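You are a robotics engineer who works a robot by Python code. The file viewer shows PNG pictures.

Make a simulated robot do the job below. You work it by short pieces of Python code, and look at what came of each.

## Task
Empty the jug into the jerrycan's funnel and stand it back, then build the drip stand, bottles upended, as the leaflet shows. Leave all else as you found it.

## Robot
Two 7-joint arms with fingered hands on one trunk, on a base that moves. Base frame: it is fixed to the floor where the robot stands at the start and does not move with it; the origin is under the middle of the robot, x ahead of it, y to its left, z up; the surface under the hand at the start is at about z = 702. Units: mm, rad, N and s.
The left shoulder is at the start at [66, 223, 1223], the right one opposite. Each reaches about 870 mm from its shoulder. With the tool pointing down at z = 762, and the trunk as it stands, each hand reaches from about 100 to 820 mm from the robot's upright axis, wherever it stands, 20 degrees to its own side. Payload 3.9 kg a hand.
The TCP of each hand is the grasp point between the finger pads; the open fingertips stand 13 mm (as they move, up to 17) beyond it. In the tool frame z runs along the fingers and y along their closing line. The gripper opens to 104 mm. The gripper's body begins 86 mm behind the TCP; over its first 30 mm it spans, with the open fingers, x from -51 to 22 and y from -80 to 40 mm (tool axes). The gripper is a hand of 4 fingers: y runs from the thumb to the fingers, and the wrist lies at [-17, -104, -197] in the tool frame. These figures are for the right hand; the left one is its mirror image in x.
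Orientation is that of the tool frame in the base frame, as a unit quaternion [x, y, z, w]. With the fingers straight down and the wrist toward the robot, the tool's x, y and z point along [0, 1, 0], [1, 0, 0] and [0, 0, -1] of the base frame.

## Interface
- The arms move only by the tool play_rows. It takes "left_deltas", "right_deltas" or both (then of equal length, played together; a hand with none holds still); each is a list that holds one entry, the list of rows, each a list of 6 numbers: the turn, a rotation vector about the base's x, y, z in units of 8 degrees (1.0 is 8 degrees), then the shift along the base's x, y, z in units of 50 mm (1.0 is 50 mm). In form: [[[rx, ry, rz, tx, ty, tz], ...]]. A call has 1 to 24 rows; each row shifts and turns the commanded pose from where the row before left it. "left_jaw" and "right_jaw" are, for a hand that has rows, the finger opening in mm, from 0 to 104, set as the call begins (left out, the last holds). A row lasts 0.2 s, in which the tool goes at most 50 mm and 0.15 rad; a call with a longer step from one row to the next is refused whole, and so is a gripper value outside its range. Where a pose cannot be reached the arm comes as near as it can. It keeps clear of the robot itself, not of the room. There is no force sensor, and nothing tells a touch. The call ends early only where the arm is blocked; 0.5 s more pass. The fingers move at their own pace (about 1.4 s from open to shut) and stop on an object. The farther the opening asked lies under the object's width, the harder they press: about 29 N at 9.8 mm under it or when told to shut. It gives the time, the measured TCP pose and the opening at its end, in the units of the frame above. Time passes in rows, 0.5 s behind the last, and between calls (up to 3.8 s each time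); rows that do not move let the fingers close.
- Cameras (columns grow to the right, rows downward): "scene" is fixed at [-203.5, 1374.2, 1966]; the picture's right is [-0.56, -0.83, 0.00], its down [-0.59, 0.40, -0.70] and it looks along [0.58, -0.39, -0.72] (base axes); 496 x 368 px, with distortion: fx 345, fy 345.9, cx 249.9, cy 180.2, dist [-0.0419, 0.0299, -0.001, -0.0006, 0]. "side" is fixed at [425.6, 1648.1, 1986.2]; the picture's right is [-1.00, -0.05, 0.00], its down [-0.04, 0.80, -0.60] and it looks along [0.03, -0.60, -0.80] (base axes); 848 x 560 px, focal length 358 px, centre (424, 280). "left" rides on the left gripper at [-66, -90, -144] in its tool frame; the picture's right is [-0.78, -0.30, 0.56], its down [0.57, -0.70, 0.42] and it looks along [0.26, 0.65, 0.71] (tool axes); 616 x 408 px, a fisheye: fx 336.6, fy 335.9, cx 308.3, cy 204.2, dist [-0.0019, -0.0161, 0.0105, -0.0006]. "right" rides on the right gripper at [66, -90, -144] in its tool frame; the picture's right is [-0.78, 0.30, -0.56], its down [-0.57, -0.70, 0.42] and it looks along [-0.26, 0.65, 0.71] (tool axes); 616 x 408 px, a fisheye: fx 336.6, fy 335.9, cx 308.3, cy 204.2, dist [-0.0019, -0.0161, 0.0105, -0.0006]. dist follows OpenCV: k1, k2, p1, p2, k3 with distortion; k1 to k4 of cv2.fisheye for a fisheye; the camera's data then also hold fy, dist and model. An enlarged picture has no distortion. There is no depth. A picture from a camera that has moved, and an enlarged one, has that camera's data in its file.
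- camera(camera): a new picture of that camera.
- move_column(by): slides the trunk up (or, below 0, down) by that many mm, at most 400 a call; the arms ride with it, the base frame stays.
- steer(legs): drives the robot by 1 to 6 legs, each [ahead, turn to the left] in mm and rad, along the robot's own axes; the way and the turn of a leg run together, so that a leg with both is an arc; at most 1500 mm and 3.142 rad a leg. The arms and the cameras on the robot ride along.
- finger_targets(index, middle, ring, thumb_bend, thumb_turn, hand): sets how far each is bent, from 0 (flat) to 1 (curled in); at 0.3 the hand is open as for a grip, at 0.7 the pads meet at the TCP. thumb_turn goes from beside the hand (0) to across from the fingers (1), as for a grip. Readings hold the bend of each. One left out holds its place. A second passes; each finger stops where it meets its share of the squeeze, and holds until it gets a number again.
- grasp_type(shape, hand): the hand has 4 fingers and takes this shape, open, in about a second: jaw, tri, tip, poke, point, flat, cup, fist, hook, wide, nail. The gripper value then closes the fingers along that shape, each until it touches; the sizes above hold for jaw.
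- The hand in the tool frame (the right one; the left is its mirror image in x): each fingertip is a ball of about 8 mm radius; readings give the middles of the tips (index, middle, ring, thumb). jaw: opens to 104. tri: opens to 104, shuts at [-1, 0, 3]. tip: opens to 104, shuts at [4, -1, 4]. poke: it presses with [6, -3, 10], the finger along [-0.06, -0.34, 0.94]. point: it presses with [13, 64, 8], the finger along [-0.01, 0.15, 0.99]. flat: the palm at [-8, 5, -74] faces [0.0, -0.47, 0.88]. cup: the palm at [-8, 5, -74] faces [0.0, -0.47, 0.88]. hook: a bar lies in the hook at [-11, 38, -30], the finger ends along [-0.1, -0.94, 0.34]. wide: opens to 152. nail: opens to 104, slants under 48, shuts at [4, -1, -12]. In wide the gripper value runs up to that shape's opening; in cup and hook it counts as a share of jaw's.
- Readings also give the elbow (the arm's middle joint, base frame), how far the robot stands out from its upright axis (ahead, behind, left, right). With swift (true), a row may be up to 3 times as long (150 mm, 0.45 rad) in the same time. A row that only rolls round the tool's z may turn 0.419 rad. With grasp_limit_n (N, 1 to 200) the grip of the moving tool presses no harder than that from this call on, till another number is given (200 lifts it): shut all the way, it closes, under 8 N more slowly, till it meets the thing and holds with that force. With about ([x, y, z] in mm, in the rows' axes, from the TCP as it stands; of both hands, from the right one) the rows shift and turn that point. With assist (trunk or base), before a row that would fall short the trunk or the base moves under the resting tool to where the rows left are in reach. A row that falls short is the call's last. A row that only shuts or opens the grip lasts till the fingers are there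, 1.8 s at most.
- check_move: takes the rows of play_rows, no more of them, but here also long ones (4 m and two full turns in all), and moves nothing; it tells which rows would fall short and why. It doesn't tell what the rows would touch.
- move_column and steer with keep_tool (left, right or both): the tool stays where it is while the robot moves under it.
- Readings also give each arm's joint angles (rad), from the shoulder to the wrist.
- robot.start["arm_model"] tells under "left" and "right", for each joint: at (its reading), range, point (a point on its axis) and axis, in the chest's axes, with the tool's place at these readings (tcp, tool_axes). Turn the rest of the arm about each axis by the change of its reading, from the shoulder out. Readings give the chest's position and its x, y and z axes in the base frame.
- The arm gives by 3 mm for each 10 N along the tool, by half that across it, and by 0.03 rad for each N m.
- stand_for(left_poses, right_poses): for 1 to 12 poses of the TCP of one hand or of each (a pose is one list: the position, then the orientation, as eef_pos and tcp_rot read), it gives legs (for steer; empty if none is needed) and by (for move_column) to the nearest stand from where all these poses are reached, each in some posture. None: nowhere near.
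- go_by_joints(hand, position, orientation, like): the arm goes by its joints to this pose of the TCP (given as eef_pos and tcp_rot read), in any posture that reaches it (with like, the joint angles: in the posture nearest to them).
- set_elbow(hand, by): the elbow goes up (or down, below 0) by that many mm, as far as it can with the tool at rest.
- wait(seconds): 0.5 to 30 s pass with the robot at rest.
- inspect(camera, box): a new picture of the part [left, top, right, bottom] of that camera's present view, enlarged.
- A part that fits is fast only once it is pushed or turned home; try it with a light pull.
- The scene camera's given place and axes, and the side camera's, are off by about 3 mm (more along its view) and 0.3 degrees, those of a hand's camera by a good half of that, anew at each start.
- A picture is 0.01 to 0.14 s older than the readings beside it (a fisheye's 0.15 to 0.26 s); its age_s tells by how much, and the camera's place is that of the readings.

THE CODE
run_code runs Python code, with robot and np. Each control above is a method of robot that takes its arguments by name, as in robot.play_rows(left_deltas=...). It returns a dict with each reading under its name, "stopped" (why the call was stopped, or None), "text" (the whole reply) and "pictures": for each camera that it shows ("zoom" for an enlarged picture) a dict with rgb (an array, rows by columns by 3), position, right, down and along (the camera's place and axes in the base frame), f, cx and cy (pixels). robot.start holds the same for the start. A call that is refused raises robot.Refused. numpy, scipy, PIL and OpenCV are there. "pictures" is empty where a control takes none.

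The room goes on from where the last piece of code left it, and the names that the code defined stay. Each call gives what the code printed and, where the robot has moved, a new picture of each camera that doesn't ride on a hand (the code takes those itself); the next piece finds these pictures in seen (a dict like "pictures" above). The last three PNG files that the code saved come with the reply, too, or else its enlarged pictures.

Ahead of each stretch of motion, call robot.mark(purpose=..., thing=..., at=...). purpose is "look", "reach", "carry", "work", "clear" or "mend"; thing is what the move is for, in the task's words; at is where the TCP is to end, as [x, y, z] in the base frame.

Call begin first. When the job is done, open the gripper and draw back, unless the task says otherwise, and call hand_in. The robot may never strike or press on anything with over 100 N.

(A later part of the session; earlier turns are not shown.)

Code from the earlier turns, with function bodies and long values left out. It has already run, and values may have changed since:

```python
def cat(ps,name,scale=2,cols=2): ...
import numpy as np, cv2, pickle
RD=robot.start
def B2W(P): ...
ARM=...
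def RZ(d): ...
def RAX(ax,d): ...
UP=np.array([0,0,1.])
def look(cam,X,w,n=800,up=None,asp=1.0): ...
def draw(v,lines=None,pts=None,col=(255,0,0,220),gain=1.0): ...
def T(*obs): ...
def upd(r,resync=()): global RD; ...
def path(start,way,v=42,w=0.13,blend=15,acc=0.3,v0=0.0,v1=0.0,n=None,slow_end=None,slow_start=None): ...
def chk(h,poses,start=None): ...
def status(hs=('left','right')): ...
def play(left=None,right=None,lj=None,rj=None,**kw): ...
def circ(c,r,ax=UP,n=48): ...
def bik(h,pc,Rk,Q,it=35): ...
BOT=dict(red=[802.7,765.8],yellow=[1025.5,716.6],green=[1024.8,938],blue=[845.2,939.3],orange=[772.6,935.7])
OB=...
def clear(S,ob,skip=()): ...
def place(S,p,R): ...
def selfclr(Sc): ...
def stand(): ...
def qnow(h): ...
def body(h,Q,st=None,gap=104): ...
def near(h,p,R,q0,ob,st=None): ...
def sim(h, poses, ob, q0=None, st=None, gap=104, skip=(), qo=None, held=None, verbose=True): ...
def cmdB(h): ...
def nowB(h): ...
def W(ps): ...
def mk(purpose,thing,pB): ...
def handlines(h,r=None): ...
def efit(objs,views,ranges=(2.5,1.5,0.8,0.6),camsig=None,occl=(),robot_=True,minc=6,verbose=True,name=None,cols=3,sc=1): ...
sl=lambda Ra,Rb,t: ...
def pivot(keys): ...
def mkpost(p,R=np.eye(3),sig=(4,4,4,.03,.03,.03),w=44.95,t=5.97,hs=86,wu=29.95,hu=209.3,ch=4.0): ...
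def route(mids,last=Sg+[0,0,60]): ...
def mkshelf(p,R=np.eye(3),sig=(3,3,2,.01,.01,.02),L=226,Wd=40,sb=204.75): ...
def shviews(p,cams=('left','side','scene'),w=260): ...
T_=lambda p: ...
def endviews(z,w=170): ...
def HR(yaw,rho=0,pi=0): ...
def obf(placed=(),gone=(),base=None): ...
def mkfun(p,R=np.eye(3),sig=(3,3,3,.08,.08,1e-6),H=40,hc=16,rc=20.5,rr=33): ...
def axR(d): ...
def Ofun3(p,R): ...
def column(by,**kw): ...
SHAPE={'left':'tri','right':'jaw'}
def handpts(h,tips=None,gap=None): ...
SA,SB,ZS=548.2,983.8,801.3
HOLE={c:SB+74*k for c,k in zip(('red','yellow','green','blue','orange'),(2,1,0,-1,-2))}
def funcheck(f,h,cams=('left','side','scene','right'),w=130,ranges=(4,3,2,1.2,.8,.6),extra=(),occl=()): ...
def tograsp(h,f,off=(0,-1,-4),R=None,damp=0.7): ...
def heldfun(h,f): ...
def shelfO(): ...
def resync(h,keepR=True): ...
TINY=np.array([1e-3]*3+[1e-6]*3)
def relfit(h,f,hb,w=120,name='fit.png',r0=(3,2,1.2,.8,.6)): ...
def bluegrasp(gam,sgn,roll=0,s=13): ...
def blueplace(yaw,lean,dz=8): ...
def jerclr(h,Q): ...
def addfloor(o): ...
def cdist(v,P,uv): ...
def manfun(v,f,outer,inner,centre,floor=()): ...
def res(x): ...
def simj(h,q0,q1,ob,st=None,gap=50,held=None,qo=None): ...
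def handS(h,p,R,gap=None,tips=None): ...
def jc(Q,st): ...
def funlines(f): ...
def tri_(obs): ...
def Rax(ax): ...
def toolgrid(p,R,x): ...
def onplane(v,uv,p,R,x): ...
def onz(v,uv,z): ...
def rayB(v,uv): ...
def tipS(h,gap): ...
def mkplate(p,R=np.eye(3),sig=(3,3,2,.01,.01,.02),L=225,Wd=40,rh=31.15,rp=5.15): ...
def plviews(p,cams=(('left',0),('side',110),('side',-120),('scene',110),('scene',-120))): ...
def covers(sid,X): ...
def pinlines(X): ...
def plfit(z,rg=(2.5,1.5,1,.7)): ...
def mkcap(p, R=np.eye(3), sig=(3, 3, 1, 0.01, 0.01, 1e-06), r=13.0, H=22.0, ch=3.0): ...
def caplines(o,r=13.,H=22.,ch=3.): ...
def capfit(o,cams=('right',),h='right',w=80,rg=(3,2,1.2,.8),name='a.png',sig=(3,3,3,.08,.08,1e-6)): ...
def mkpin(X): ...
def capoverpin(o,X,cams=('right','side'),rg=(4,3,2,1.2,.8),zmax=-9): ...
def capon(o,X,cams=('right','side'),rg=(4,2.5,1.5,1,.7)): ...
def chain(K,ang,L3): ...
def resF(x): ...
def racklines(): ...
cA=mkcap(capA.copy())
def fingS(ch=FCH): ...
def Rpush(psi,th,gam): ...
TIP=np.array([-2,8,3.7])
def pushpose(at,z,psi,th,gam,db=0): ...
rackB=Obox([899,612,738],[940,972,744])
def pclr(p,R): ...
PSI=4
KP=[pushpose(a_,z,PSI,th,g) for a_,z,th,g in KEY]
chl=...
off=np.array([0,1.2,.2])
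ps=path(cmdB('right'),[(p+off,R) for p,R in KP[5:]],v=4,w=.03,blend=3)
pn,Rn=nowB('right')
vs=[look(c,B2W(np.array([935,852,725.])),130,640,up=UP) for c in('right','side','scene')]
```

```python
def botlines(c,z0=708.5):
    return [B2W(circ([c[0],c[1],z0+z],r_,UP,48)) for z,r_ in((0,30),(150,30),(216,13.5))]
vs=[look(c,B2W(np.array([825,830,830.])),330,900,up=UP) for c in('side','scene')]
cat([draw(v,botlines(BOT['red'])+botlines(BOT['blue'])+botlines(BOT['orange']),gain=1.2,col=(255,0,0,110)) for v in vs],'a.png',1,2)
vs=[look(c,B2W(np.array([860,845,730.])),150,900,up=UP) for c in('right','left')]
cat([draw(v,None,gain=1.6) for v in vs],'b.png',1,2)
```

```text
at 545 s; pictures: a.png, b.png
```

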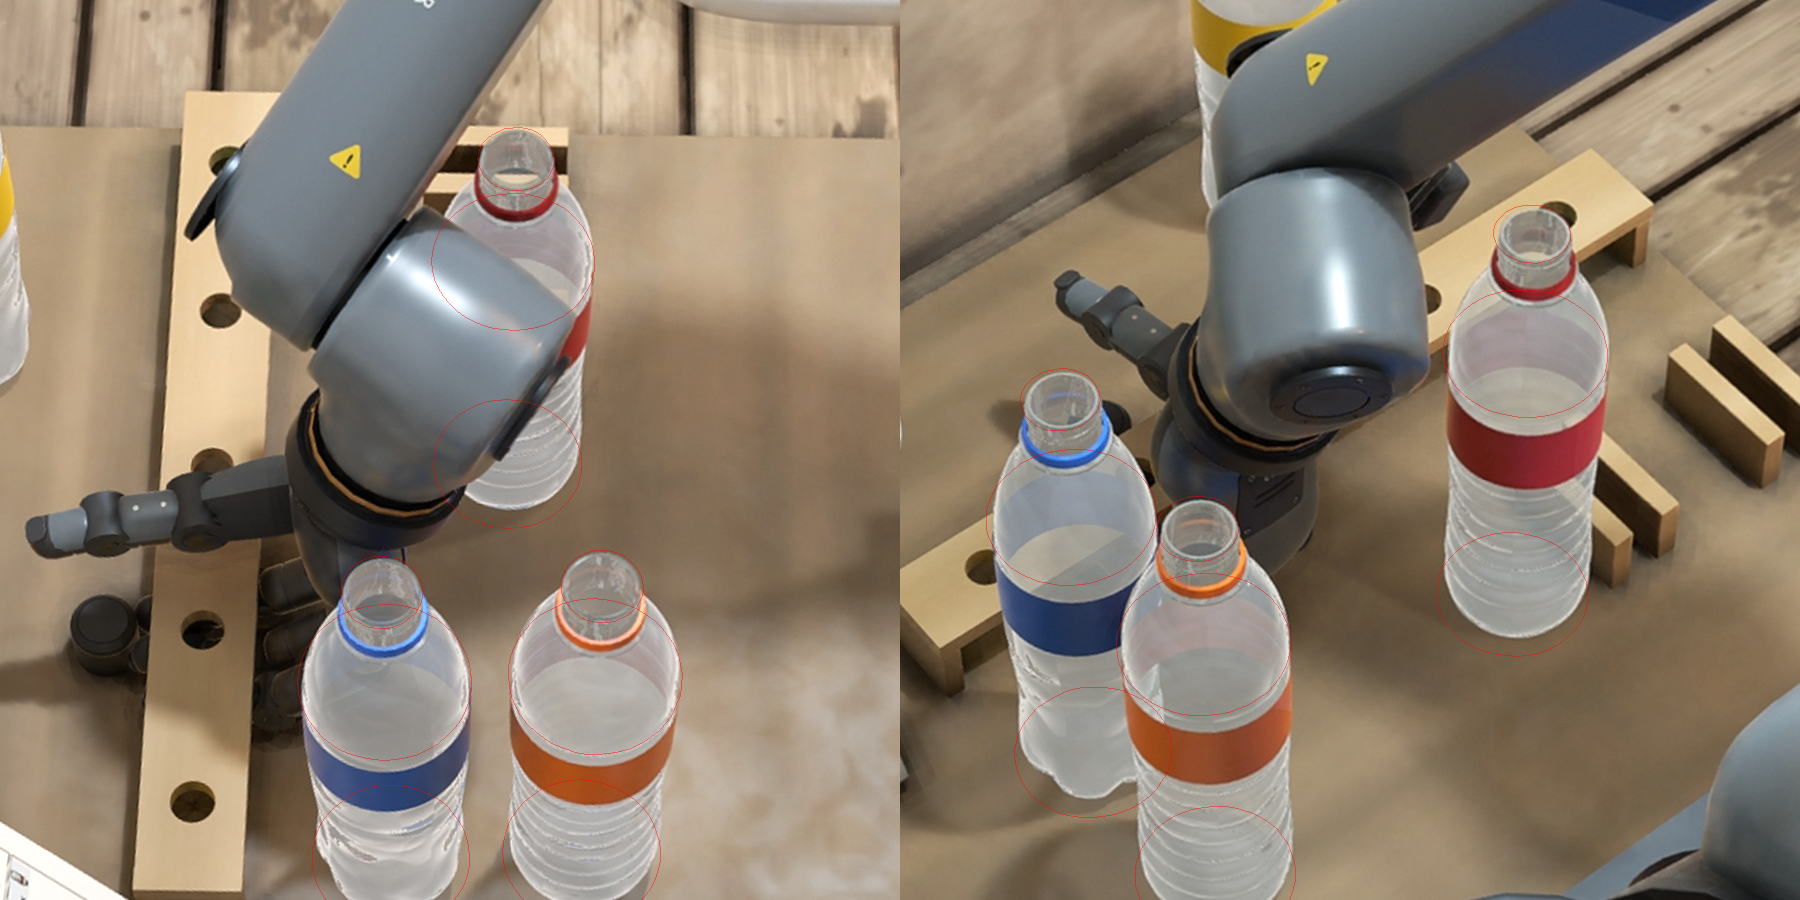

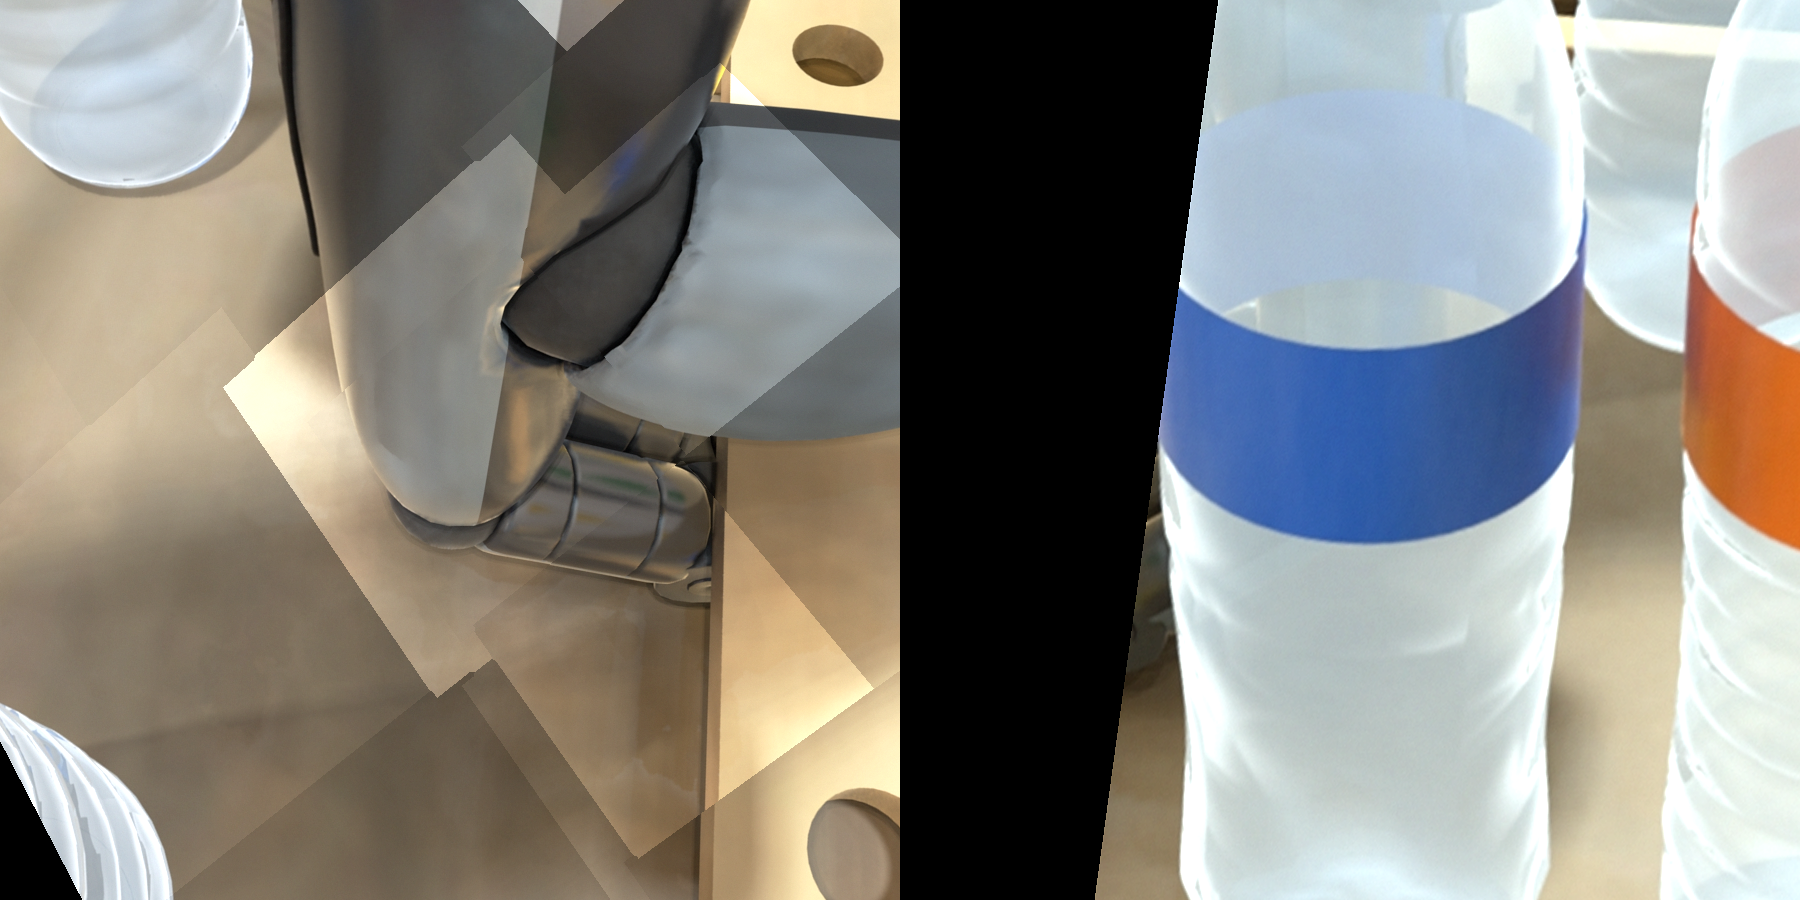

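```python
cA=mkcap(np.array([959.5,853.5,709.]),sig=(3,3,1e-3,1e-6,1e-6,1e-6))
v=look('side',B2W(cA.p+[0,0,12]),70,700,up=UP);efit([cA],[v],ranges=(2.5,1.5,1),minc=3,name='fit.png',cols=1,robot_=False)
capA2=cA.p.copy();SHAPE['right']='tip'
def tipS(h,gap):
    g=gap/2+8;S=handpts(h,tips=np.array([[8.3,g-.5,4],[-11,-4,-46],[-30,-7,-54],[0,-g-1.3,3]]));return S
st=stand()
for dz in (0,-25):
  for yaw in (65,72,80,88,96):
    for tilt in (3,8,13):
        Rk=RAX([0,1,0],-tilt)@HR(yaw);pk=capA2+[1.0,0,14]-Rk@[4,-1,3.5]
        S=place(tipS('right',38),pk,Rk);cl=[round(float((o_(S[:,:3])-S[:,3]).min())) for o_ in (rackB,OB['b_red'],OB['b_yellow'],OB['b_green'])]
        o=near('right',pk,Rk,[1.01,.45,-1.95,.45,-.16,.59,1.03],OB,st=(st[0]+3,st[1],st[2]+dz,st[3]));print(dz,yaw,tilt,cl,(o[1:4],o[5].round(2).tolist()) if o else None)
```

```text
[v0 o0 n132 0.16]
 obj 0 p [959.46 852.15 709.  ] rot [-0.  0. -0.] +- [0.31 0.35 0.  ] [0. 0. 0.]
0 65 3 [1, 7, 33, 20] ((np.float64(0.47), 21, 'b_red'), [1.04, 0.38, -1.95, 0.5, -0.08, 0.55, 1.42])
0 65 8 [-1, -5, 44, 23] ((np.float64(0.65), 15, 'b_red'), [1.02, 0.47, -1.85, 0.68, -0.12, 0.39, 1.32])
0 65 13 [-3, -15, 54, 26] ((np.float64(0.76), 7, 'b_red'), [0.97, 0.52, -1.75, 0.8, -0.14, 0.27, 1.2])
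0 72 3 [4, 9, 24, 24] ((np.float64(0.19), 20, 'b_red'), [1.03, 0.23, -2.23, 0.23, 0.22, 0.76, 1.29])
0 72 8 [2, -4, 36, 27] ((np.float64(0.52), 19, 'b_red'), [1.03, 0.41, -1.89, 0.55, -0.1, 0.54, 1.25])
0 72 13 [-1, -17, 48, 31] ((np.float64(0.67), 13, 'b_red'), [1.0, 0.48, -1.8, 0.71, -0.13, 0.4, 1.14])
0 80 3 [8, 17, 13, 24] None
0 80 8 [5, 3, 26, 26] ((np.float64(0.22), 19, 'b_red'), [1.01, 0.26, -1.98, 0.25, -0.03, 0.76, 1.15])
0 80 13 [3, -11, 39, 28] ((np.float64(0.54), 18, 'b_red'), [1.02, 0.42, -1.86, 0.57, -0.12, 0.55, 1.07])
0 88 3 [6, 30, 0, 21] None
0 88 8 [4, 15, 16, 23] None
0 88 13 [2, 2, 30, 26] ((np.float64(0.32), 20, 'b_red'), [1.02, 0.31, -1.93, 0.36, -0.09, 0.73, 1.0])
0 96 3 [0, 44, -10, 19] None
0 96 8 [-2, 30, 5, 22] None
0 96 13 [-4, 17, 21, 25] None
-25 65 3 [1, 7, 33, 20] ((np.float64(0.63), 25, 'b_red'), [1.11, 0.49, -1.94, 0.69, -0.15, 0.49, 1.49])
-25 65 8 [-1, -5, 44, 23] ((np.float64(0.7), 18, 'b_red'), [1.08, 0.55, -1.86, 0.82, -0.17, 0.36, 1.4])
-25 65 13 [-3, -15, 54, 26] ((np.float64(0.78), 9, 'b_red'), [1.03, 0.6, -1.78, 0.92, -0.17, 0.24, 1.27])
-25 72 3 [4, 9, 24, 24] ((np.float64(0.51), 29, 'b_red'), [1.1, 0.42, -1.96, 0.54, -0.12, 0.64, 1.39])
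-25 72 8 [2, -4, 36, 27] ((np.float64(0.68), 23, 'b_red'), [1.09, 0.51, -1.88, 0.72, -0.16, 0.48, 1.32])
-25 72 13 [-1, -17, 48, 31] ((np.float64(0.75), 16, 'b_red'), [1.05, 0.57, -1.81, 0.84, -0.18, 0.36, 1.22])
-25 80 3 [8, 17, 13, 24] ((np.float64(0.17), 19, 'b_red'), [1.07, 0.24, -2.19, 0.21, 0.12, 0.88, 1.26])
-25 80 8 [5, 3, 26, 26] ((np.float64(0.54), 28, 'b_red'), [1.09, 0.43, -1.92, 0.57, -0.14, 0.64, 1.22])
-25 80 13 [3, -11, 39, 28] ((np.float64(0.7), 22, 'b_red'), [1.07, 0.52, -1.85, 0.74, -0.18, 0.5, 1.15])
-25 88 3 [6, 30, 0, 21] None
-25 88 8 [4, 15, 16, 23] ((np.float64(0.27), 23, 'b_red'), [1.07, 0.3, -1.99, 0.31, -0.09, 0.85, 1.12])
-25 88 13 [2, 2, 30, 26] ((np.float64(0.57), 27, 'b_red'), [1.09, 0.45, -1.9, 0.6, -0.17, 0.65, 1.07])
-25 96 3 [0, 44, -10, 19] None
-25 96 8 [-2, 30, 5, 22] None
-25 96 13 [-4, 17, 21, 25] ((np.float64(0.37), 27, 'b_red'), [1.09, 0.35, -1.96, 0.41, -0.15, 0.82, 0.98])
at 547 s; pictures: fit.png
```

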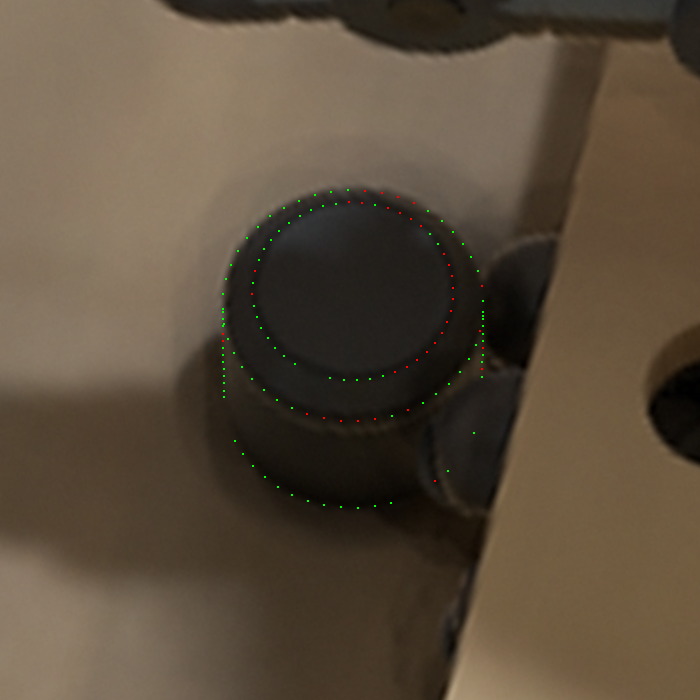

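```python
RkA=RAX([0,1,0],-4.5)@HR(80);pkA=capA2+[.8,0,14]-RkA@[4,-1,3.5];print(pkA)
off=np.array([0,1.2,1.2]);SHAPE['right']='jaw'
P_up=pushpose(886,900,PSI,22,3)
w1=[(p+off,R) for p,R in KP[::-1][1:-1]]
w2=[(KP[0][0],KP[0][1]),P_up,((925,850,975),sl(P_up[1],RkA,.45)),(pkA+[-4,0,215],sl(P_up[1],RkA,.9)),(pkA+[0,0,150],RkA),(pkA+[0,0,95],RkA)]
ps1=path(cmdB('right'),w1,v=8,w=.05,blend=3,v1=1.0)
ps2=path(ps1[-1],[(np.array(p,float),R) for p,R in w2],v=30,blend=20,v0=.3)
print(len(ps1),len(ps2),np.array([pclr(*x) for x in ps1+ps2]).round(0).T)
Q=sim('right',ps1+ps2,OB,gap=10,skip=('rack','table'));S,_=body('right',Q);print(clear(S[:,:18],OB)[0].round())
print(chk('right',W((ps1+ps2)[:24]))[:80],chk('right',W((ps1+ps2)[1::2]))[:80])
```

```text
[964.09 852.44 726.81]
13 24 [[  2.   2.   3.   3.   3.   2.   2.   3.   5.   6.   5.   5.   6.  11.  29.  56.  85. 115. 144. 161. 171. 182. 193. 204. 212. 212. 208. 203. 198. 193. 187.
  167. 138. 110.  87.  73.  68.]
 [  3.   5.   5.   5.   5.   5.   5.   6.   7.  10.  14.  19.  25.  38.  60.  89. 119. 148. 178. 195. 206. 217. 227. 238. 247. 247. 242. 237. 232. 228. 222.
  201. 172. 143. 120. 106. 100.]
 [ 22.  25.  30.  37.  38.  35.  32.  29.  28.  28.  29.  32.  34.  47.  68.  95. 123. 151. 178. 194. 204. 213. 222. 231. 238. 235. 228. 221. 213. 206. 197.
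  174. 144. 114.  91.  77.  72.]
 [ 16.  18.  19.  18.  18.  20.  22.  26.  25.  24.  24.  24.  24.  24.  24.  28.  37.  46.  59.  71.  81.  92. 103. 114. 124. 129. 133. 138. 142. 144. 140.
  131. 105.  78.  59.  48.  44.]
 [ 14.  14.  15.  15.  15.  15.  15.  16.  18.  20.  20.  20.  20.  21.  22.  26.  26.  31.  40.  41.  46.  55.  67.  80.  91.  95.  94.  94.  96.  98. 102.
  100.  99.  92.  88.  86.  85.]
 [ 36.  37.  38.  38.  37.  38.  35.  33.  32.  32.  33.  35.  36.  37.  37.  42.  53.  60.  72.  81.  91. 102. 115. 126. 134. 138. 141. 145. 150. 156. 162.
  164. 161. 157. 154. 152. 151.]
 [ 61.  62.  64.  67.  70.  73.  76.  78.  80.  81.  81.  80.  80.  80.  80.  79.  79.  83.  91.  96. 103. 107. 101.  98.  96.  91.  84.  78.  73.  68.  63.
   52.  42.  36.  30.  27.  27.]]
right n=37 err 0.0 margin 0.41(q3@0) arm 11 b_red@0 hand 11 b_green@36 other 321 self 223 qend [ 1.16  0.58 -1.72  0.73 -0.5   0.73  1.51]
[ 11.  12.  14.  16.  18.  21.  24.  26.  28.  32.  38.  45.  53.  63.  79. 101. 115. 123. 130. 127. 119. 111. 105. 101.  97.  94.  93.  92.  93.  94.  97.
  99.  83.  71.  65.  61.  61.]
every row is in reach
right fingertips at the last pose, as now bent (base frame every row is in reach
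right fingertips at the last pose, as now bent (base frame
at 549 s; pictures: scene, side
```

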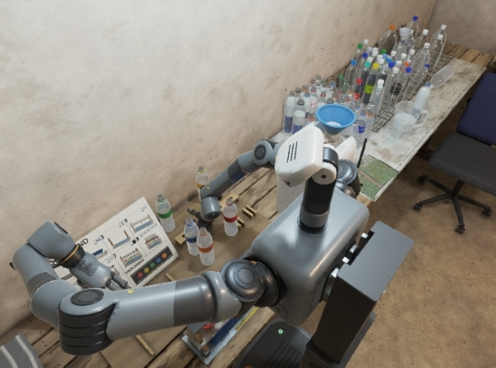

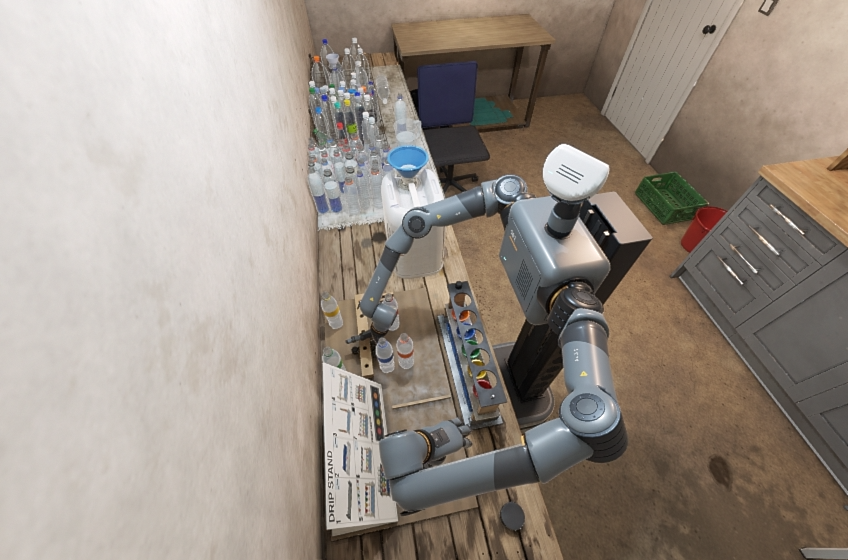

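```python
P_up=pushpose(886,820,PSI,25,3)
w2=[(KP[0][0],KP[0][1]),P_up,((925,850,850),sl(P_up[1],RkA,.45)),(pkA+[-4,0,120],sl(P_up[1],RkA,.93)),(pkA+[0,0,95],RkA)]
ps2=path(ps1[-1],[(np.array(p,float),R) for p,R in w2],v=30,blend=20,v0=.3)
cl=np.array([pclr(*x) for x in ps2]);print(len(ps2),cl.round(0)[:,3:].T)
Q=sim('right',ps1+ps2,OB,gap=10,skip=('rack','table'));S,_=body('right',Q);ca=clear(S[:,:18],OB)[0];print(ca.round())
t=chk('right',W((ps1+ps2)[1::2]))
if cl[:,3:].min()>15 and ca[13:].min()>25 and 'fall short' not in t:
    mk('clear','black cap under the rack',ps1[-1][0])
    r=play(right=W(ps1+ps2[:3]))
    mk('reach','black cap',pkA)
    r=play(right=W(ps2[3:]))
    r=upd(robot.grasp_type(shape='tip',hand='right'));SHAPE['right']='tip'
    r=column(-32);status();print(RD['right_fingertips'])
    vs=[look(c,B2W(capA2+[0,0,12]),80,640,up=UP) for c in('right','side','scene')]
    cat([draw(v,caplines(cA)+racklines(),gain=1.5,col=(255,0,0,110)) for v in vs],'a.png',1,3)
```

```text
19 [[ 24.  25.  31.  42.  51.  60.  69.  78.  87.  95.  90.  84.  79.  74.  70.  65.  56.  47.  44.]
 [ 21.  22.  24.  21.  19.  21.  25.  32.  40.  46.  52.  55.  59.  65.  71.  78.  82.  84.  85.]
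 [ 37.  38.  43.  53.  61.  70.  77.  84.  93.  98. 103. 109. 117. 125. 134. 142. 147. 150. 151.]
 [ 80.  79.  78.  78.  83.  88.  80.  73.  68.  63.  58.  53.  47.  41.  35.  31.  29.  27.  27.]]
right n=32 err 0.0 margin 0.41(q3@0) arm 11 b_red@0 hand 8 b_blue@18 other 322 self 223 qend [ 1.14  0.58 -1.67  0.72 -0.56  0.75  1.53]
[ 11.  12.  14.  16.  18.  21.  24.  26.  28.  32.  38.  45.  53.  63.  78. 100. 113. 115. 112. 108. 104. 101.  96.  92.  87.  82.  77.  72.  68.  63.  59.
  58.]
trunk moved -34.799999999999955
left B [ 729.92 1330.68 1029.5 ] err [-0.08  0.68  1.5 ] [ 0.09 -0.24  0.1 ] gap 93.6 q [ 1.83  1.52 -2.2   1.44 -0.88  1.77  0.35] elb [ 508.01 1390.54 1334.1 ]
right B [963.99 852.24 789.7 ] err [-0.1  -0.19 -0.11] [-0.05 -0.17 -0.17] gap 94.4 q [ 1.15  0.59 -1.68  0.75 -0.56  0.73  1.54] elb [ 660.8   619.78 1131.  ]
t 561.0 chest [ 306.46  921.81 1216.9 ] base [76.5, 966.9, 0.261]
[[11.4, 53.6, 3.2], [-11.3, -2.4, -45.8], [-30.5, -6.5, -54.3], [0.4, -59.7, 1.9]]
at 565 s; pictures: scene, side, a.png
```

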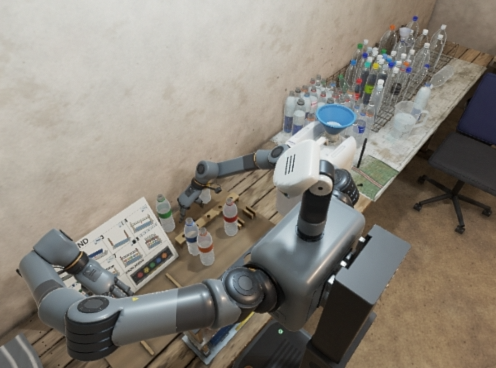

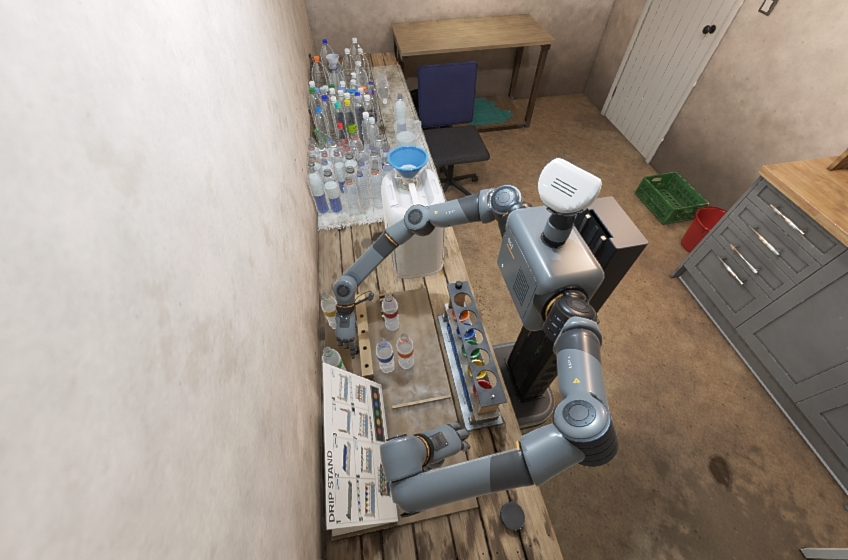

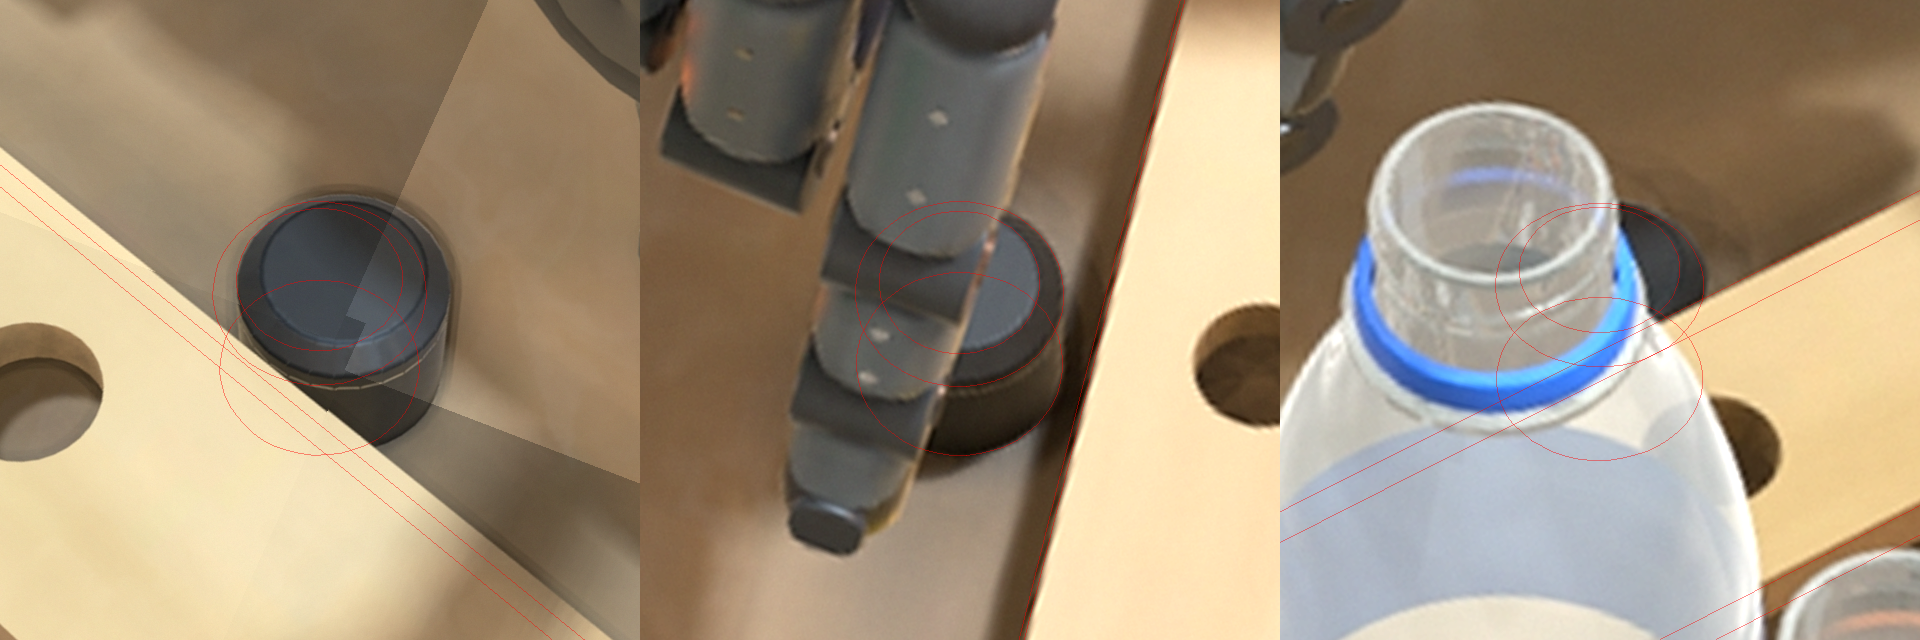

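```python
cA.p=cA.p+[2.8,-.8,0];cA.sig=np.array([3,3,1.,1e-6,1e-6,1e-6]);efit([cA],vs[:1],ranges=(2.5,1.5,1,.7),camsig=TINY,minc=3)
pc,Rc_=cmdB('right');pn,Rn=nowB('right')
pk=cA.p+[.5,0,14]-RkA@[4,-1,3.5]+(pc-pn)*.5;print(pk)
ps=path(cmdB('right'),[(pk+[0,0,25],RkA),(pk,RkA)],v=9,blend=5)
Q=sim('right',ps,OB,gap=38,verbose=False);S,_=body('right',Q);print(clear(S[:,:18],OB)[0].round(),Q[-1])
S=place(tipS('right',38),pk-[2.5,0,0],RkA);print([round(float((o_(S[:,:3])-S[:,3]).min())) for o_ in (rackB,OB['b_red'],OB['b_yellow'],OB['b_green'])])
t=chk('right',W(ps));print(t[:60])
if 'fall short' not in t:
    r=play(right=W(ps),rj=40);status(('right',));print(RD['right_fingertips'],clear(body('right',qnow('right'))[0][:,:18],OB))
    vs=capfit(cA,sig=(3,3,2,1e-6,1e-6,1e-6),name='b.png')
    vs=[look('right',B2W(cA.p+[0,0,14]),90,640,up=UP),look('side',B2W(np.array([920,790,850.])),330,640,up=UP),look('scene',B2W(np.array([920,790,850.])),330,640,up=UP)]
    cat([draw(v,handlines('right'),gain=1.3) for v in vs],'a.png',1,3)
```

```text
[v0 o0 n126 0.12]
 obj 0 p [962.37 850.68 709.06] rot [-0.  0.  0.] +- [0.29 0.24 0.58] [0. 0. 0.]
[966.74 851.06 726.93]
[38. 39. 41. 37. 32. 28. 25. 24. 23. 23. 21.] [ 1.03  0.32 -1.68  0.3  -0.44  0.85  1.33]
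[7, 13, 17, 26]
every row is in reach
right fingertips at the last pose, as 
right B [964.91 851.4  726.7 ] err [-1.83  0.33 -0.23] [-0.02 -0.06 -0.17] gap 40.7 q [ 1.03  0.34 -1.67  0.34 -0.46  0.83  1.34] elb [ 647.16  677.67 1082.1 ]
t 569.4 chest [ 306.95  922.1  1216.9 ] base [76.5, 966.9, 0.261]
[[8.6, 26.2, 4.2], [-11.3, -2.4, -45.8], [-30.5, -6.5, -54.3], [-0.2, -28.6, 2.9]] (array([22.63]), array(['b_red'], dtype=object))
[v0 o0 n52 0.11]
 obj 0 p [961.38 849.54 708.98] rot [-0.  0. -0.] +- [0.66 0.73 1.16] [0. 0. 0.]
cap mid in tool [ 3.43 -2.5   3.43] axis [0. 0. 1.] base [961.38 849.54 708.98]
at 577 s; pictures: scene, side, b.png, a.png
```

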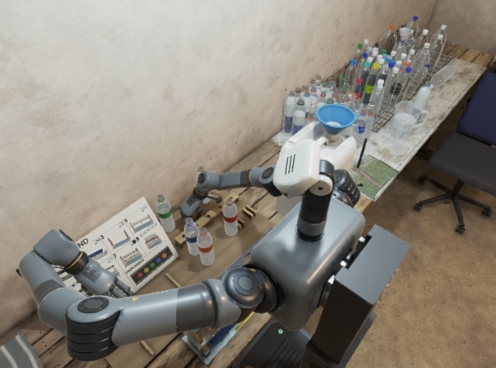

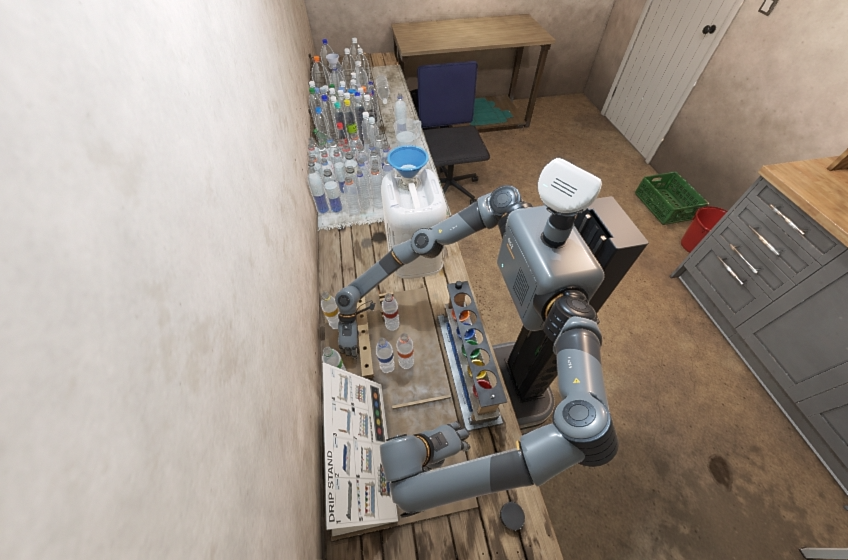

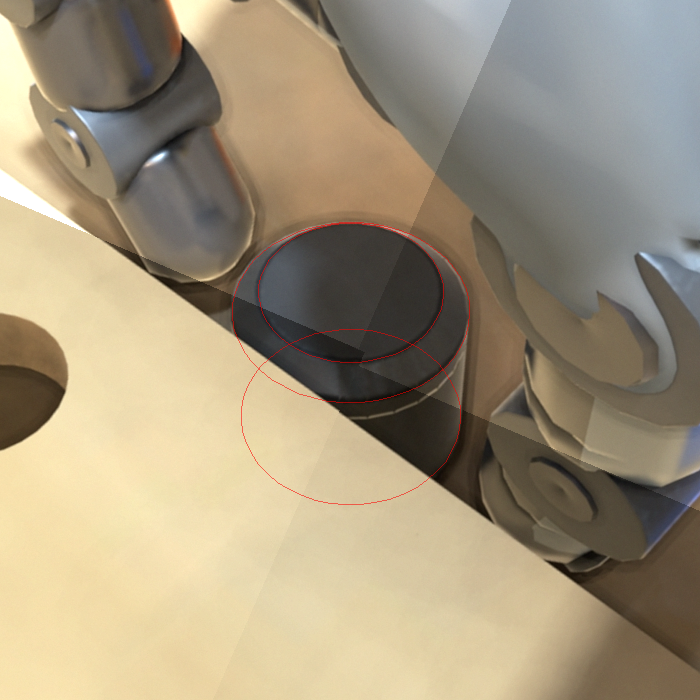

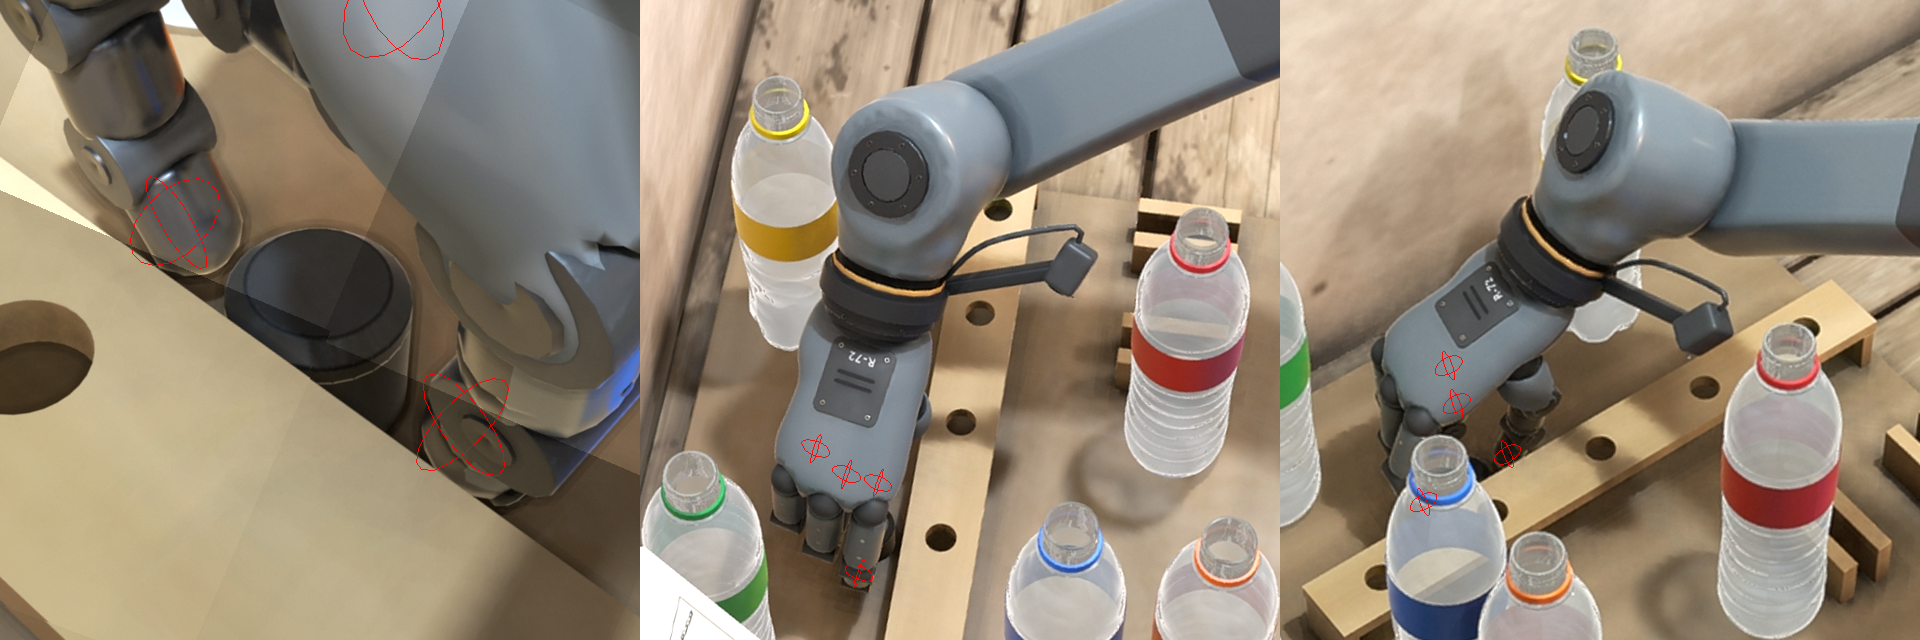

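```python
st=stand();obB=dict(OB);obB.pop('cleatL');obB.pop('cleatR')
SHAPE['right']='tri';SHAPE['left']='jaw'
qL0=np.array([1.75,.84,-2.06,2.1,-.86,1.04,1.07])
for zc in (1260,1320,1380,1440):
    s=(st[0],st[1],zc,st[3]);out=[]
    for c in ('red','green','orange'):
        for z in (1130,990):
            best=None
            for yaw in (160,180,200):
                o=near('left',[SA,HOLE[c],z],HR(yaw),qL0,obB,s)
                if o and (best is None or o[1]>best[1]): best=(yaw,float(o[1]),o[4])
            out.append(best)
    print(zc,'left',out)
    out=[]
    for c in BOT:
        L=[]
        for yaw in (0,20,40,60,80,100):
            o=near('right',[*BOT[c],918],HR(yaw),[1.2,.7,-1.8,1.0,-.5,.7,1.4],obB,s)
            if o and o[1]>.3 and o[2]>25: L.append((yaw,float(o[1]),o[2]))
        print('    ',c,L)
SHAPE['right']='tip'
```

```text
1260 left [(180, 0.16, 57), (180, 0.23, 77), (160, 0.35, 35), (160, 0.43, 61), (180, 0.67, 40), (180, 0.71, 65)]
     red [(60, 0.47, 65), (80, 0.67, 56), (100, 0.73, 60)]
     yellow [(40, 0.61, 72), (60, 0.6, 62)]
     green [(40, 0.36, 98), (60, 0.48, 67)]
     blue [(60, 0.34, 156), (80, 0.61, 141), (100, 0.71, 130)]
     orange [(80, 0.48, 151), (100, 0.65, 132)]
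1320 left [(180, 0.16, 57), (160, 0.3, 108), (160, 0.36, 35), (160, 0.51, 97), (180, 0.68, 40), (180, 0.64, 103)]
     red [(60, 0.56, 68), (80, 0.71, 62), (100, 0.74, 67)]
     yellow [(20, 0.33, 107), (40, 0.66, 82)]
     green [(40, 0.4, 98)]
     blue [(60, 0.37, 156), (80, 0.62, 155), (100, 0.71, 151)]
     orange [(80, 0.5, 155), (100, 0.65, 148)]
1380 left [(180, 0.21, 66), (160, 0.26, 150), (160, 0.4, 48), (160, 0.45, 144), (180, 0.72, 52), (180, 0.57, 148)]
     red [(40, 0.4, 89), (60, 0.67, 71), (80, 0.75, 67), (100, 0.75, 73)]
     yellow [(20, 0.43, 110), (40, 0.45, 92)]
     green []
     blue [(60, 0.44, 156), (80, 0.65, 157), (100, 0.71, 156)]
     orange [(80, 0.54, 155), (100, 0.66, 155)]
1440 left [(160, 0.28, 97), (160, 0.24, 175), (160, 0.49, 85), (160, 0.39, 171), (180, 0.67, 92), (180, 0.51, 179)]
     red [(20, 0.4, 111), (40, 0.62, 88), (60, 0.8, 74), (80, 0.81, 71), (100, 0.77, 80)]
     yellow [(20, 0.33, 114)]
     green []
     blue [(60, 0.53, 156), (80, 0.69, 157), (100, 0.71, 156)]
     orange [(60, 0.4, 164), (80, 0.61, 155), (100, 0.68, 155)]
at 577 s; pictures: none, as the robot has not moved
```

```python
def Rz_y(z,y):
    z=np.array(z,float);z/=np.linalg.norm(z);y=np.array(y,float);y=y-z*(y@z);y/=np.linalg.norm(y);return np.c_[np.cross(y,z),y,z]
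def hoR(az,el,phi,sgn=1):
    u=np.array([np.cos(np.radians(az))*np.cos(np.radians(el)),np.sin(np.radians(az))*np.cos(np.radians(el)),np.sin(np.radians(el))])
    e1=np.cross(u,[0,0,1.]);e1/=np.linalg.norm(e1);e2=np.cross(e1,u)   # e1 ~ +a, e2 ~ up
    return u,Rz_y(u*sgn,e1*np.cos(np.radians(phi))+e2*np.sin(np.radians(phi)))
def score(h,poses,q0,st,ob,gap):
    Rb=RZ(st[3]);c=np.array(st[:3]);q=np.array(q0,float)[None];Qs=[];E=[]
    for p,R in poses:
        q,e,_=bik(h,Rb.T@(p-c),Rb.T@R,q,it=6);Qs.append(q[0]);E.append(e[0])
    Q=np.array(Qs);S,P=body(h,Q,st,gap);ca,na=clear(S,ob);Sc=S[:,10:].copy();Sc[...,:3]=(Sc[...,:3]-c)@Rb
    mg=np.minimum(Q-ARM[h]['rng'][:,0],ARM[h]['rng'][:,1]-Q)
    return dict(err=round(max(E),1),mg=round(mg.min(),2),j=int(mg.min(0).argmin())+1,cl=round(ca.min()),nm=na[ca.argmin()],slf=round(selfclr(Sc).min()),dq=round(np.abs(np.diff(Q,axis=0)).sum(),1),Q=Q)
SHAPE['right']='tri';sB=(st[0],st[1],1340,st[3]);ob0={k:v for k,v in obB.items() if not k.startswith('b_')}
def lin(a,b,n=8): return [(a[0]*(1-t)+b[0]*t,sl(a[1],b[1],t)) for t in np.linspace(0,1,n)[1:]]
for M in ((700,850,1100),(740,880,1080),(680,880,1150)):
  for az,el in ((90,0),(90,-20),(70,0),(70,-20)):
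    for phi in (45,0,-45):
        u,Rr_=hoR(az,el,phi);row=[]
        for c,yaw in (('red',50),('green',35),('orange',70)):
            p0=(np.array([*BOT[c],918.]),HR(yaw));o=near('right',*p0,[1.2,.7,-1.8,1.0,-.5,.7,1.4],ob0,sB)
            if not o: row.append(None);continue
            p1=(p0[0]+[-15,0,200],p0[1]);d=score('right',lin(p0,p1,4)+lin(p1,(np.array(M,float),Rr_),12),o[5],sB,ob0,30);row.append((d['err'],d['mg'],d['j'],d['cl'],d['dq']))
        print(M,az,el,phi,row)
SHAPE['right']='tip'
```

```text
(700, 850, 1100) 90 0 45 [(np.float64(0.0), np.float64(0.03), 3, -10, np.float64(10.8)), (np.float64(0.0), np.float64(0.19), 7, -7, np.float64(9.7)), (np.float64(0.0), np.float64(0.24), 3, -21, np.float64(8.8))]
(700, 850, 1100) 90 0 0 [(np.float64(0.0), np.float64(0.03), 3, 29, np.float64(10.3)), (np.float64(0.0), np.float64(0.19), 7, 16, np.float64(8.7)), (np.float64(0.0), np.float64(0.21), 4, 14, np.float64(8.1))]
(700, 850, 1100) 90 0 -45 [(np.float64(0.0), np.float64(0.03), 4, 75, np.float64(10.1)), (np.float64(0.0), np.float64(0.03), 7, 20, np.float64(8.1)), (np.float64(0.0), np.float64(0.03), 4, 75, np.float64(7.8))]
(700, 850, 1100) 90 -20 45 [(np.float64(0.0), np.float64(0.03), 3, 20, np.float64(10.5)), (np.float64(0.0), np.float64(0.19), 7, -2, np.float64(9.4)), (np.float64(0.0), np.float64(0.24), 3, 2, np.float64(8.4))]
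(700, 850, 1100) 90 -20 0 [(np.float64(0.0), np.float64(0.03), 3, 55, np.float64(10.5)), (np.float64(0.0), np.float64(0.14), 7, 20, np.float64(8.6)), (np.float64(0.0), np.float64(0.14), 4, 55, np.float64(7.4))]
(700, 850, 1100) 90 -20 -45 [(np.float64(26.7), np.float64(0.03), 3, 113, np.float64(7.4)), (np.float64(26.7), np.float64(0.03), 4, 20, np.float64(7.5)), (np.float64(26.7), np.float64(0.03), 4, 127, np.float64(6.2))]
(700, 850, 1100) 70 0 45 [(np.float64(0.0), np.float64(0.03), 3, 10, np.float64(12.8)), (np.float64(0.0), np.float64(0.19), 7, 10, np.float64(11.8)), (np.float64(0.0), np.float64(0.24), 3, 24, np.float64(9.7))]
(700, 850, 1100) 70 0 0 [(np.float64(0.0), np.float64(0.03), 3, 44, np.float64(11.9)), (np.float64(0.0), np.float64(0.03), 7, 20, np.float64(10.9)), (np.float64(0.0), np.float64(0.22), 4, 41, np.float64(8.4))]
(700, 850, 1100) 70 0 -45 [(np.float64(6.5), np.float64(0.03), 4, 77, np.float64(11.1)), (np.float64(6.5), np.float64(0.03), 4, 20, np.float64(9.3)), (np.float64(6.5), np.float64(0.03), 4, 72, np.float64(8.5))]
(700, 850, 1100) 70 -20 45 [(np.float64(0.0), np.float64(0.03), 3, 39, np.float64(11.7)), (np.float64(0.0), np.float64(0.03), 7, 20, np.float64(12.6)), (np.float64(0.0), np.float64(0.24), 3, 41, np.float64(8.9))]
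(700, 850, 1100) 70 -20 0 [(np.float64(0.1), np.float64(0.03), 3, 80, np.float64(10.1)), (np.float64(0.0), np.float64(0.03), 7, 20, np.float64(9.5)), (np.float64(0.0), np.float64(0.03), 7, 79, np.float64(8.4))]
(700, 850, 1100) 70 -20 -45 [(np.float64(53.7), np.float64(0.03), 3, 73, np.float64(10.9)), (np.float64(53.7), np.float64(0.03), 4, 20, np.float64(9.8)), (np.float64(161.7), np.float64(0.03), 4, 73, np.float64(9.2))]
(740, 880, 1080) 90 0 45 [(np.float64(0.0), np.float64(0.03), 3, -21, np.float64(10.9)), (np.float64(0.0), np.float64(0.19), 7, -13, np.float64(9.3)), (np.float64(0.0), np.float64(0.24), 3, -26, np.float64(8.6))]
(740, 880, 1080) 90 0 0 [(np.float64(0.0), np.float64(0.03), 3, -1, np.float64(10.3)), (np.float64(0.0), np.float64(0.19), 7, 3, np.float64(8.1)), (np.float64(0.0), np.float64(0.24), 3, 3, np.float64(7.4))]
(740, 880, 1080) 90 0 -45 [(np.float64(0.0), np.float64(0.03), 3, 61, np.float64(8.4)), (np.float64(0.0), np.float64(0.03), 7, 20, np.float64(7.2)), (np.float64(0.0), np.float64(0.19), 4, 61, np.float64(6.8))]
(740, 880, 1080) 90 -20 45 [(np.float64(0.0), np.float64(0.03), 3, 4, np.float64(10.3)), (np.float64(0.0), np.float64(0.19), 7, -8, np.float64(8.8)), (np.float64(0.0), np.float64(0.24), 3, -9, np.float64(7.9))]
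(740, 880, 1080) 90 -20 0 [(np.float64(0.0), np.float64(0.03), 3, 31, np.float64(9.1)), (np.float64(0.0), np.float64(0.15), 7, 20, np.float64(7.7)), (np.float64(0.0), np.float64(0.24), 3, 32, np.float64(6.6))]
(740, 880, 1080) 90 -20 -45 [(np.float64(0.0), np.float64(0.03), 7, 113, np.float64(7.4)), (np.float64(0.0), np.float64(0.03), 7, 20, np.float64(7.2)), (np.float64(0.0), np.float64(0.03), 7, 136, np.float64(6.1))]
(740, 880, 1080) 70 0 45 [(np.float64(0.0), np.float64(0.03), 3, 6, np.float64(12.2)), (np.float64(0.0), np.float64(0.19), 7, 2, np.float64(11.4)), (np.float64(0.0), np.float64(0.24), 3, 13, np.float64(9.5))]
(740, 880, 1080) 70 0 0 [(np.float64(0.0), np.float64(0.03), 3, 30, np.float64(11.1)), (np.float64(0.0), np.float64(0.03), 7, 20, np.float64(10.5)), (np.float64(0.0), np.float64(0.24), 3, 25, np.float64(8.0))]
(740, 880, 1080) 70 0 -45 [(np.float64(0.0), np.float64(0.03), 7, 53, np.float64(9.8)), (np.float64(0.0), np.float64(0.03), 7, 20, np.float64(8.7)), (np.float64(0.0), np.float64(0.03), 7, 48, np.float64(8.0))]
(740, 880, 1080) 70 -20 45 [(np.float64(0.0), np.float64(0.03), 3, 25, np.float64(11.2)), (np.float64(0.0), np.float64(0.07), 7, 13, np.float64(12.0)), (np.float64(0.0), np.float64(0.24), 3, 29, np.float64(8.6))]
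(740, 880, 1080) 70 -20 0 [(np.float64(0.0), np.float64(0.03), 7, 52, np.float64(9.3)), (np.float64(0.0), np.float64(0.03), 7, 20, np.float64(8.4)), (np.float64(0.0), np.float64(0.03), 7, 52, np.float64(7.6))]
(740, 880, 1080) 70 -20 -45 [(np.float64(17.6), np.float64(0.03), 3, 70, np.float64(9.4)), (np.float64(13.1), np.float64(0.03), 4, 20, np.float64(9.2)), (np.float64(13.1), np.float64(0.03), 4, 70, np.float64(7.9))]
(680, 880, 1150) 90 0 45 [(np.float64(0.0), np.float64(0.03), 3, 27, np.float64(10.9)), (np.float64(0.0), np.float64(0.19), 7, 13, np.float64(9.7)), (np.float64(0.0), np.float64(0.24), 3, 9, np.float64(8.8))]
(680, 880, 1150) 90 0 0 [(np.float64(0.4), np.float64(0.03), 4, 55, np.float64(12.2)), (np.float64(0.0), np.float64(0.18), 7, 20, np.float64(8.8)), (np.float64(0.0), np.float64(0.06), 4, 51, np.float64(8.2))]
(680, 880, 1150) 90 0 -45 [(np.float64(25.7), np.float64(0.03), 4, 98, np.float64(9.2)), (np.float64(25.7), np.float64(0.03), 4, 20, np.float64(8.4)), (np.float64(25.7), np.float64(0.03), 4, 98, np.float64(7.9))]
(680, 880, 1150) 90 -20 45 [(np.float64(0.2), np.float64(0.03), 4, 61, np.float64(11.2)), (np.float64(0.0), np.float64(0.19), 7, 20, np.float64(9.4)), (np.float64(0.0), np.float64(0.19), 4, 38, np.float64(8.3))]
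(680, 880, 1150) 90 -20 0 [(np.float64(0.0), np.float64(0.03), 4, 98, np.float64(11.2)), (np.float64(0.0), np.float64(0.03), 7, 20, np.float64(8.7)), (np.float64(0.0), np.float64(0.03), 4, 98, np.float64(7.8))]
(680, 880, 1150) 90 -20 -45 [(np.float64(67.5), np.float64(0.03), 3, 113, np.float64(6.5)), (np.float64(67.5), np.float64(0.03), 4, 20, np.float64(6.5)), (np.float64(67.5), np.float64(0.03), 4, 167, np.float64(5.0))]
(680, 880, 1150) 70 0 45 [(np.float64(0.0), np.float64(0.03), 3, 43, np.float64(13.0)), (np.float64(0.0), np.float64(0.17), 7, 20, np.float64(12.8)), (np.float64(0.0), np.float64(0.23), 4, 44, np.float64(9.5))]
(680, 880, 1150) 70 0 0 [(np.float64(0.1), np.float64(0.03), 4, 73, np.float64(12.6)), (np.float64(0.0), np.float64(0.03), 7, 20, np.float64(11.1)), (np.float64(0.0), np.float64(0.08), 4, 65, np.float64(8.5))]
(680, 880, 1150) 70 0 -45 [(np.float64(48.3), np.float64(0.03), 4, 79, np.float64(10.6)), (np.float64(48.3), np.float64(0.03), 4, 20, np.float64(9.8)), (np.float64(48.3), np.float64(0.03), 4, 79, np.float64(8.7))]
(680, 880, 1150) 70 -20 45 [(np.float64(0.1), np.float64(0.03), 3, 71, np.float64(11.8)), (np.float64(0.2), np.float64(0.03), 7, 20, np.float64(12.7)), (np.float64(0.0), np.float64(0.17), 4, 70, np.float64(8.9))]
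(680, 880, 1150) 70 -20 0 [(np.float64(152.7), np.float64(0.03), 4, 108, np.float64(10.4)), (np.float64(22.9), np.float64(0.03), 4, 20, np.float64(9.7)), (np.float64(48.9), np.float64(0.03), 4, 101, np.float64(8.3))]
(680, 880, 1150) 70 -20 -45 [(np.float64(187.4), np.float64(0.03), 3, 102, np.float64(11.6)), (np.float64(190.3), np.float64(0.03), 4, 20, np.float64(10.2)), (np.float64(187.8), np.float64(0.03), 3, 96, np.float64(9.7))]
at 577 s; pictures: none, as the robot has not moved
```

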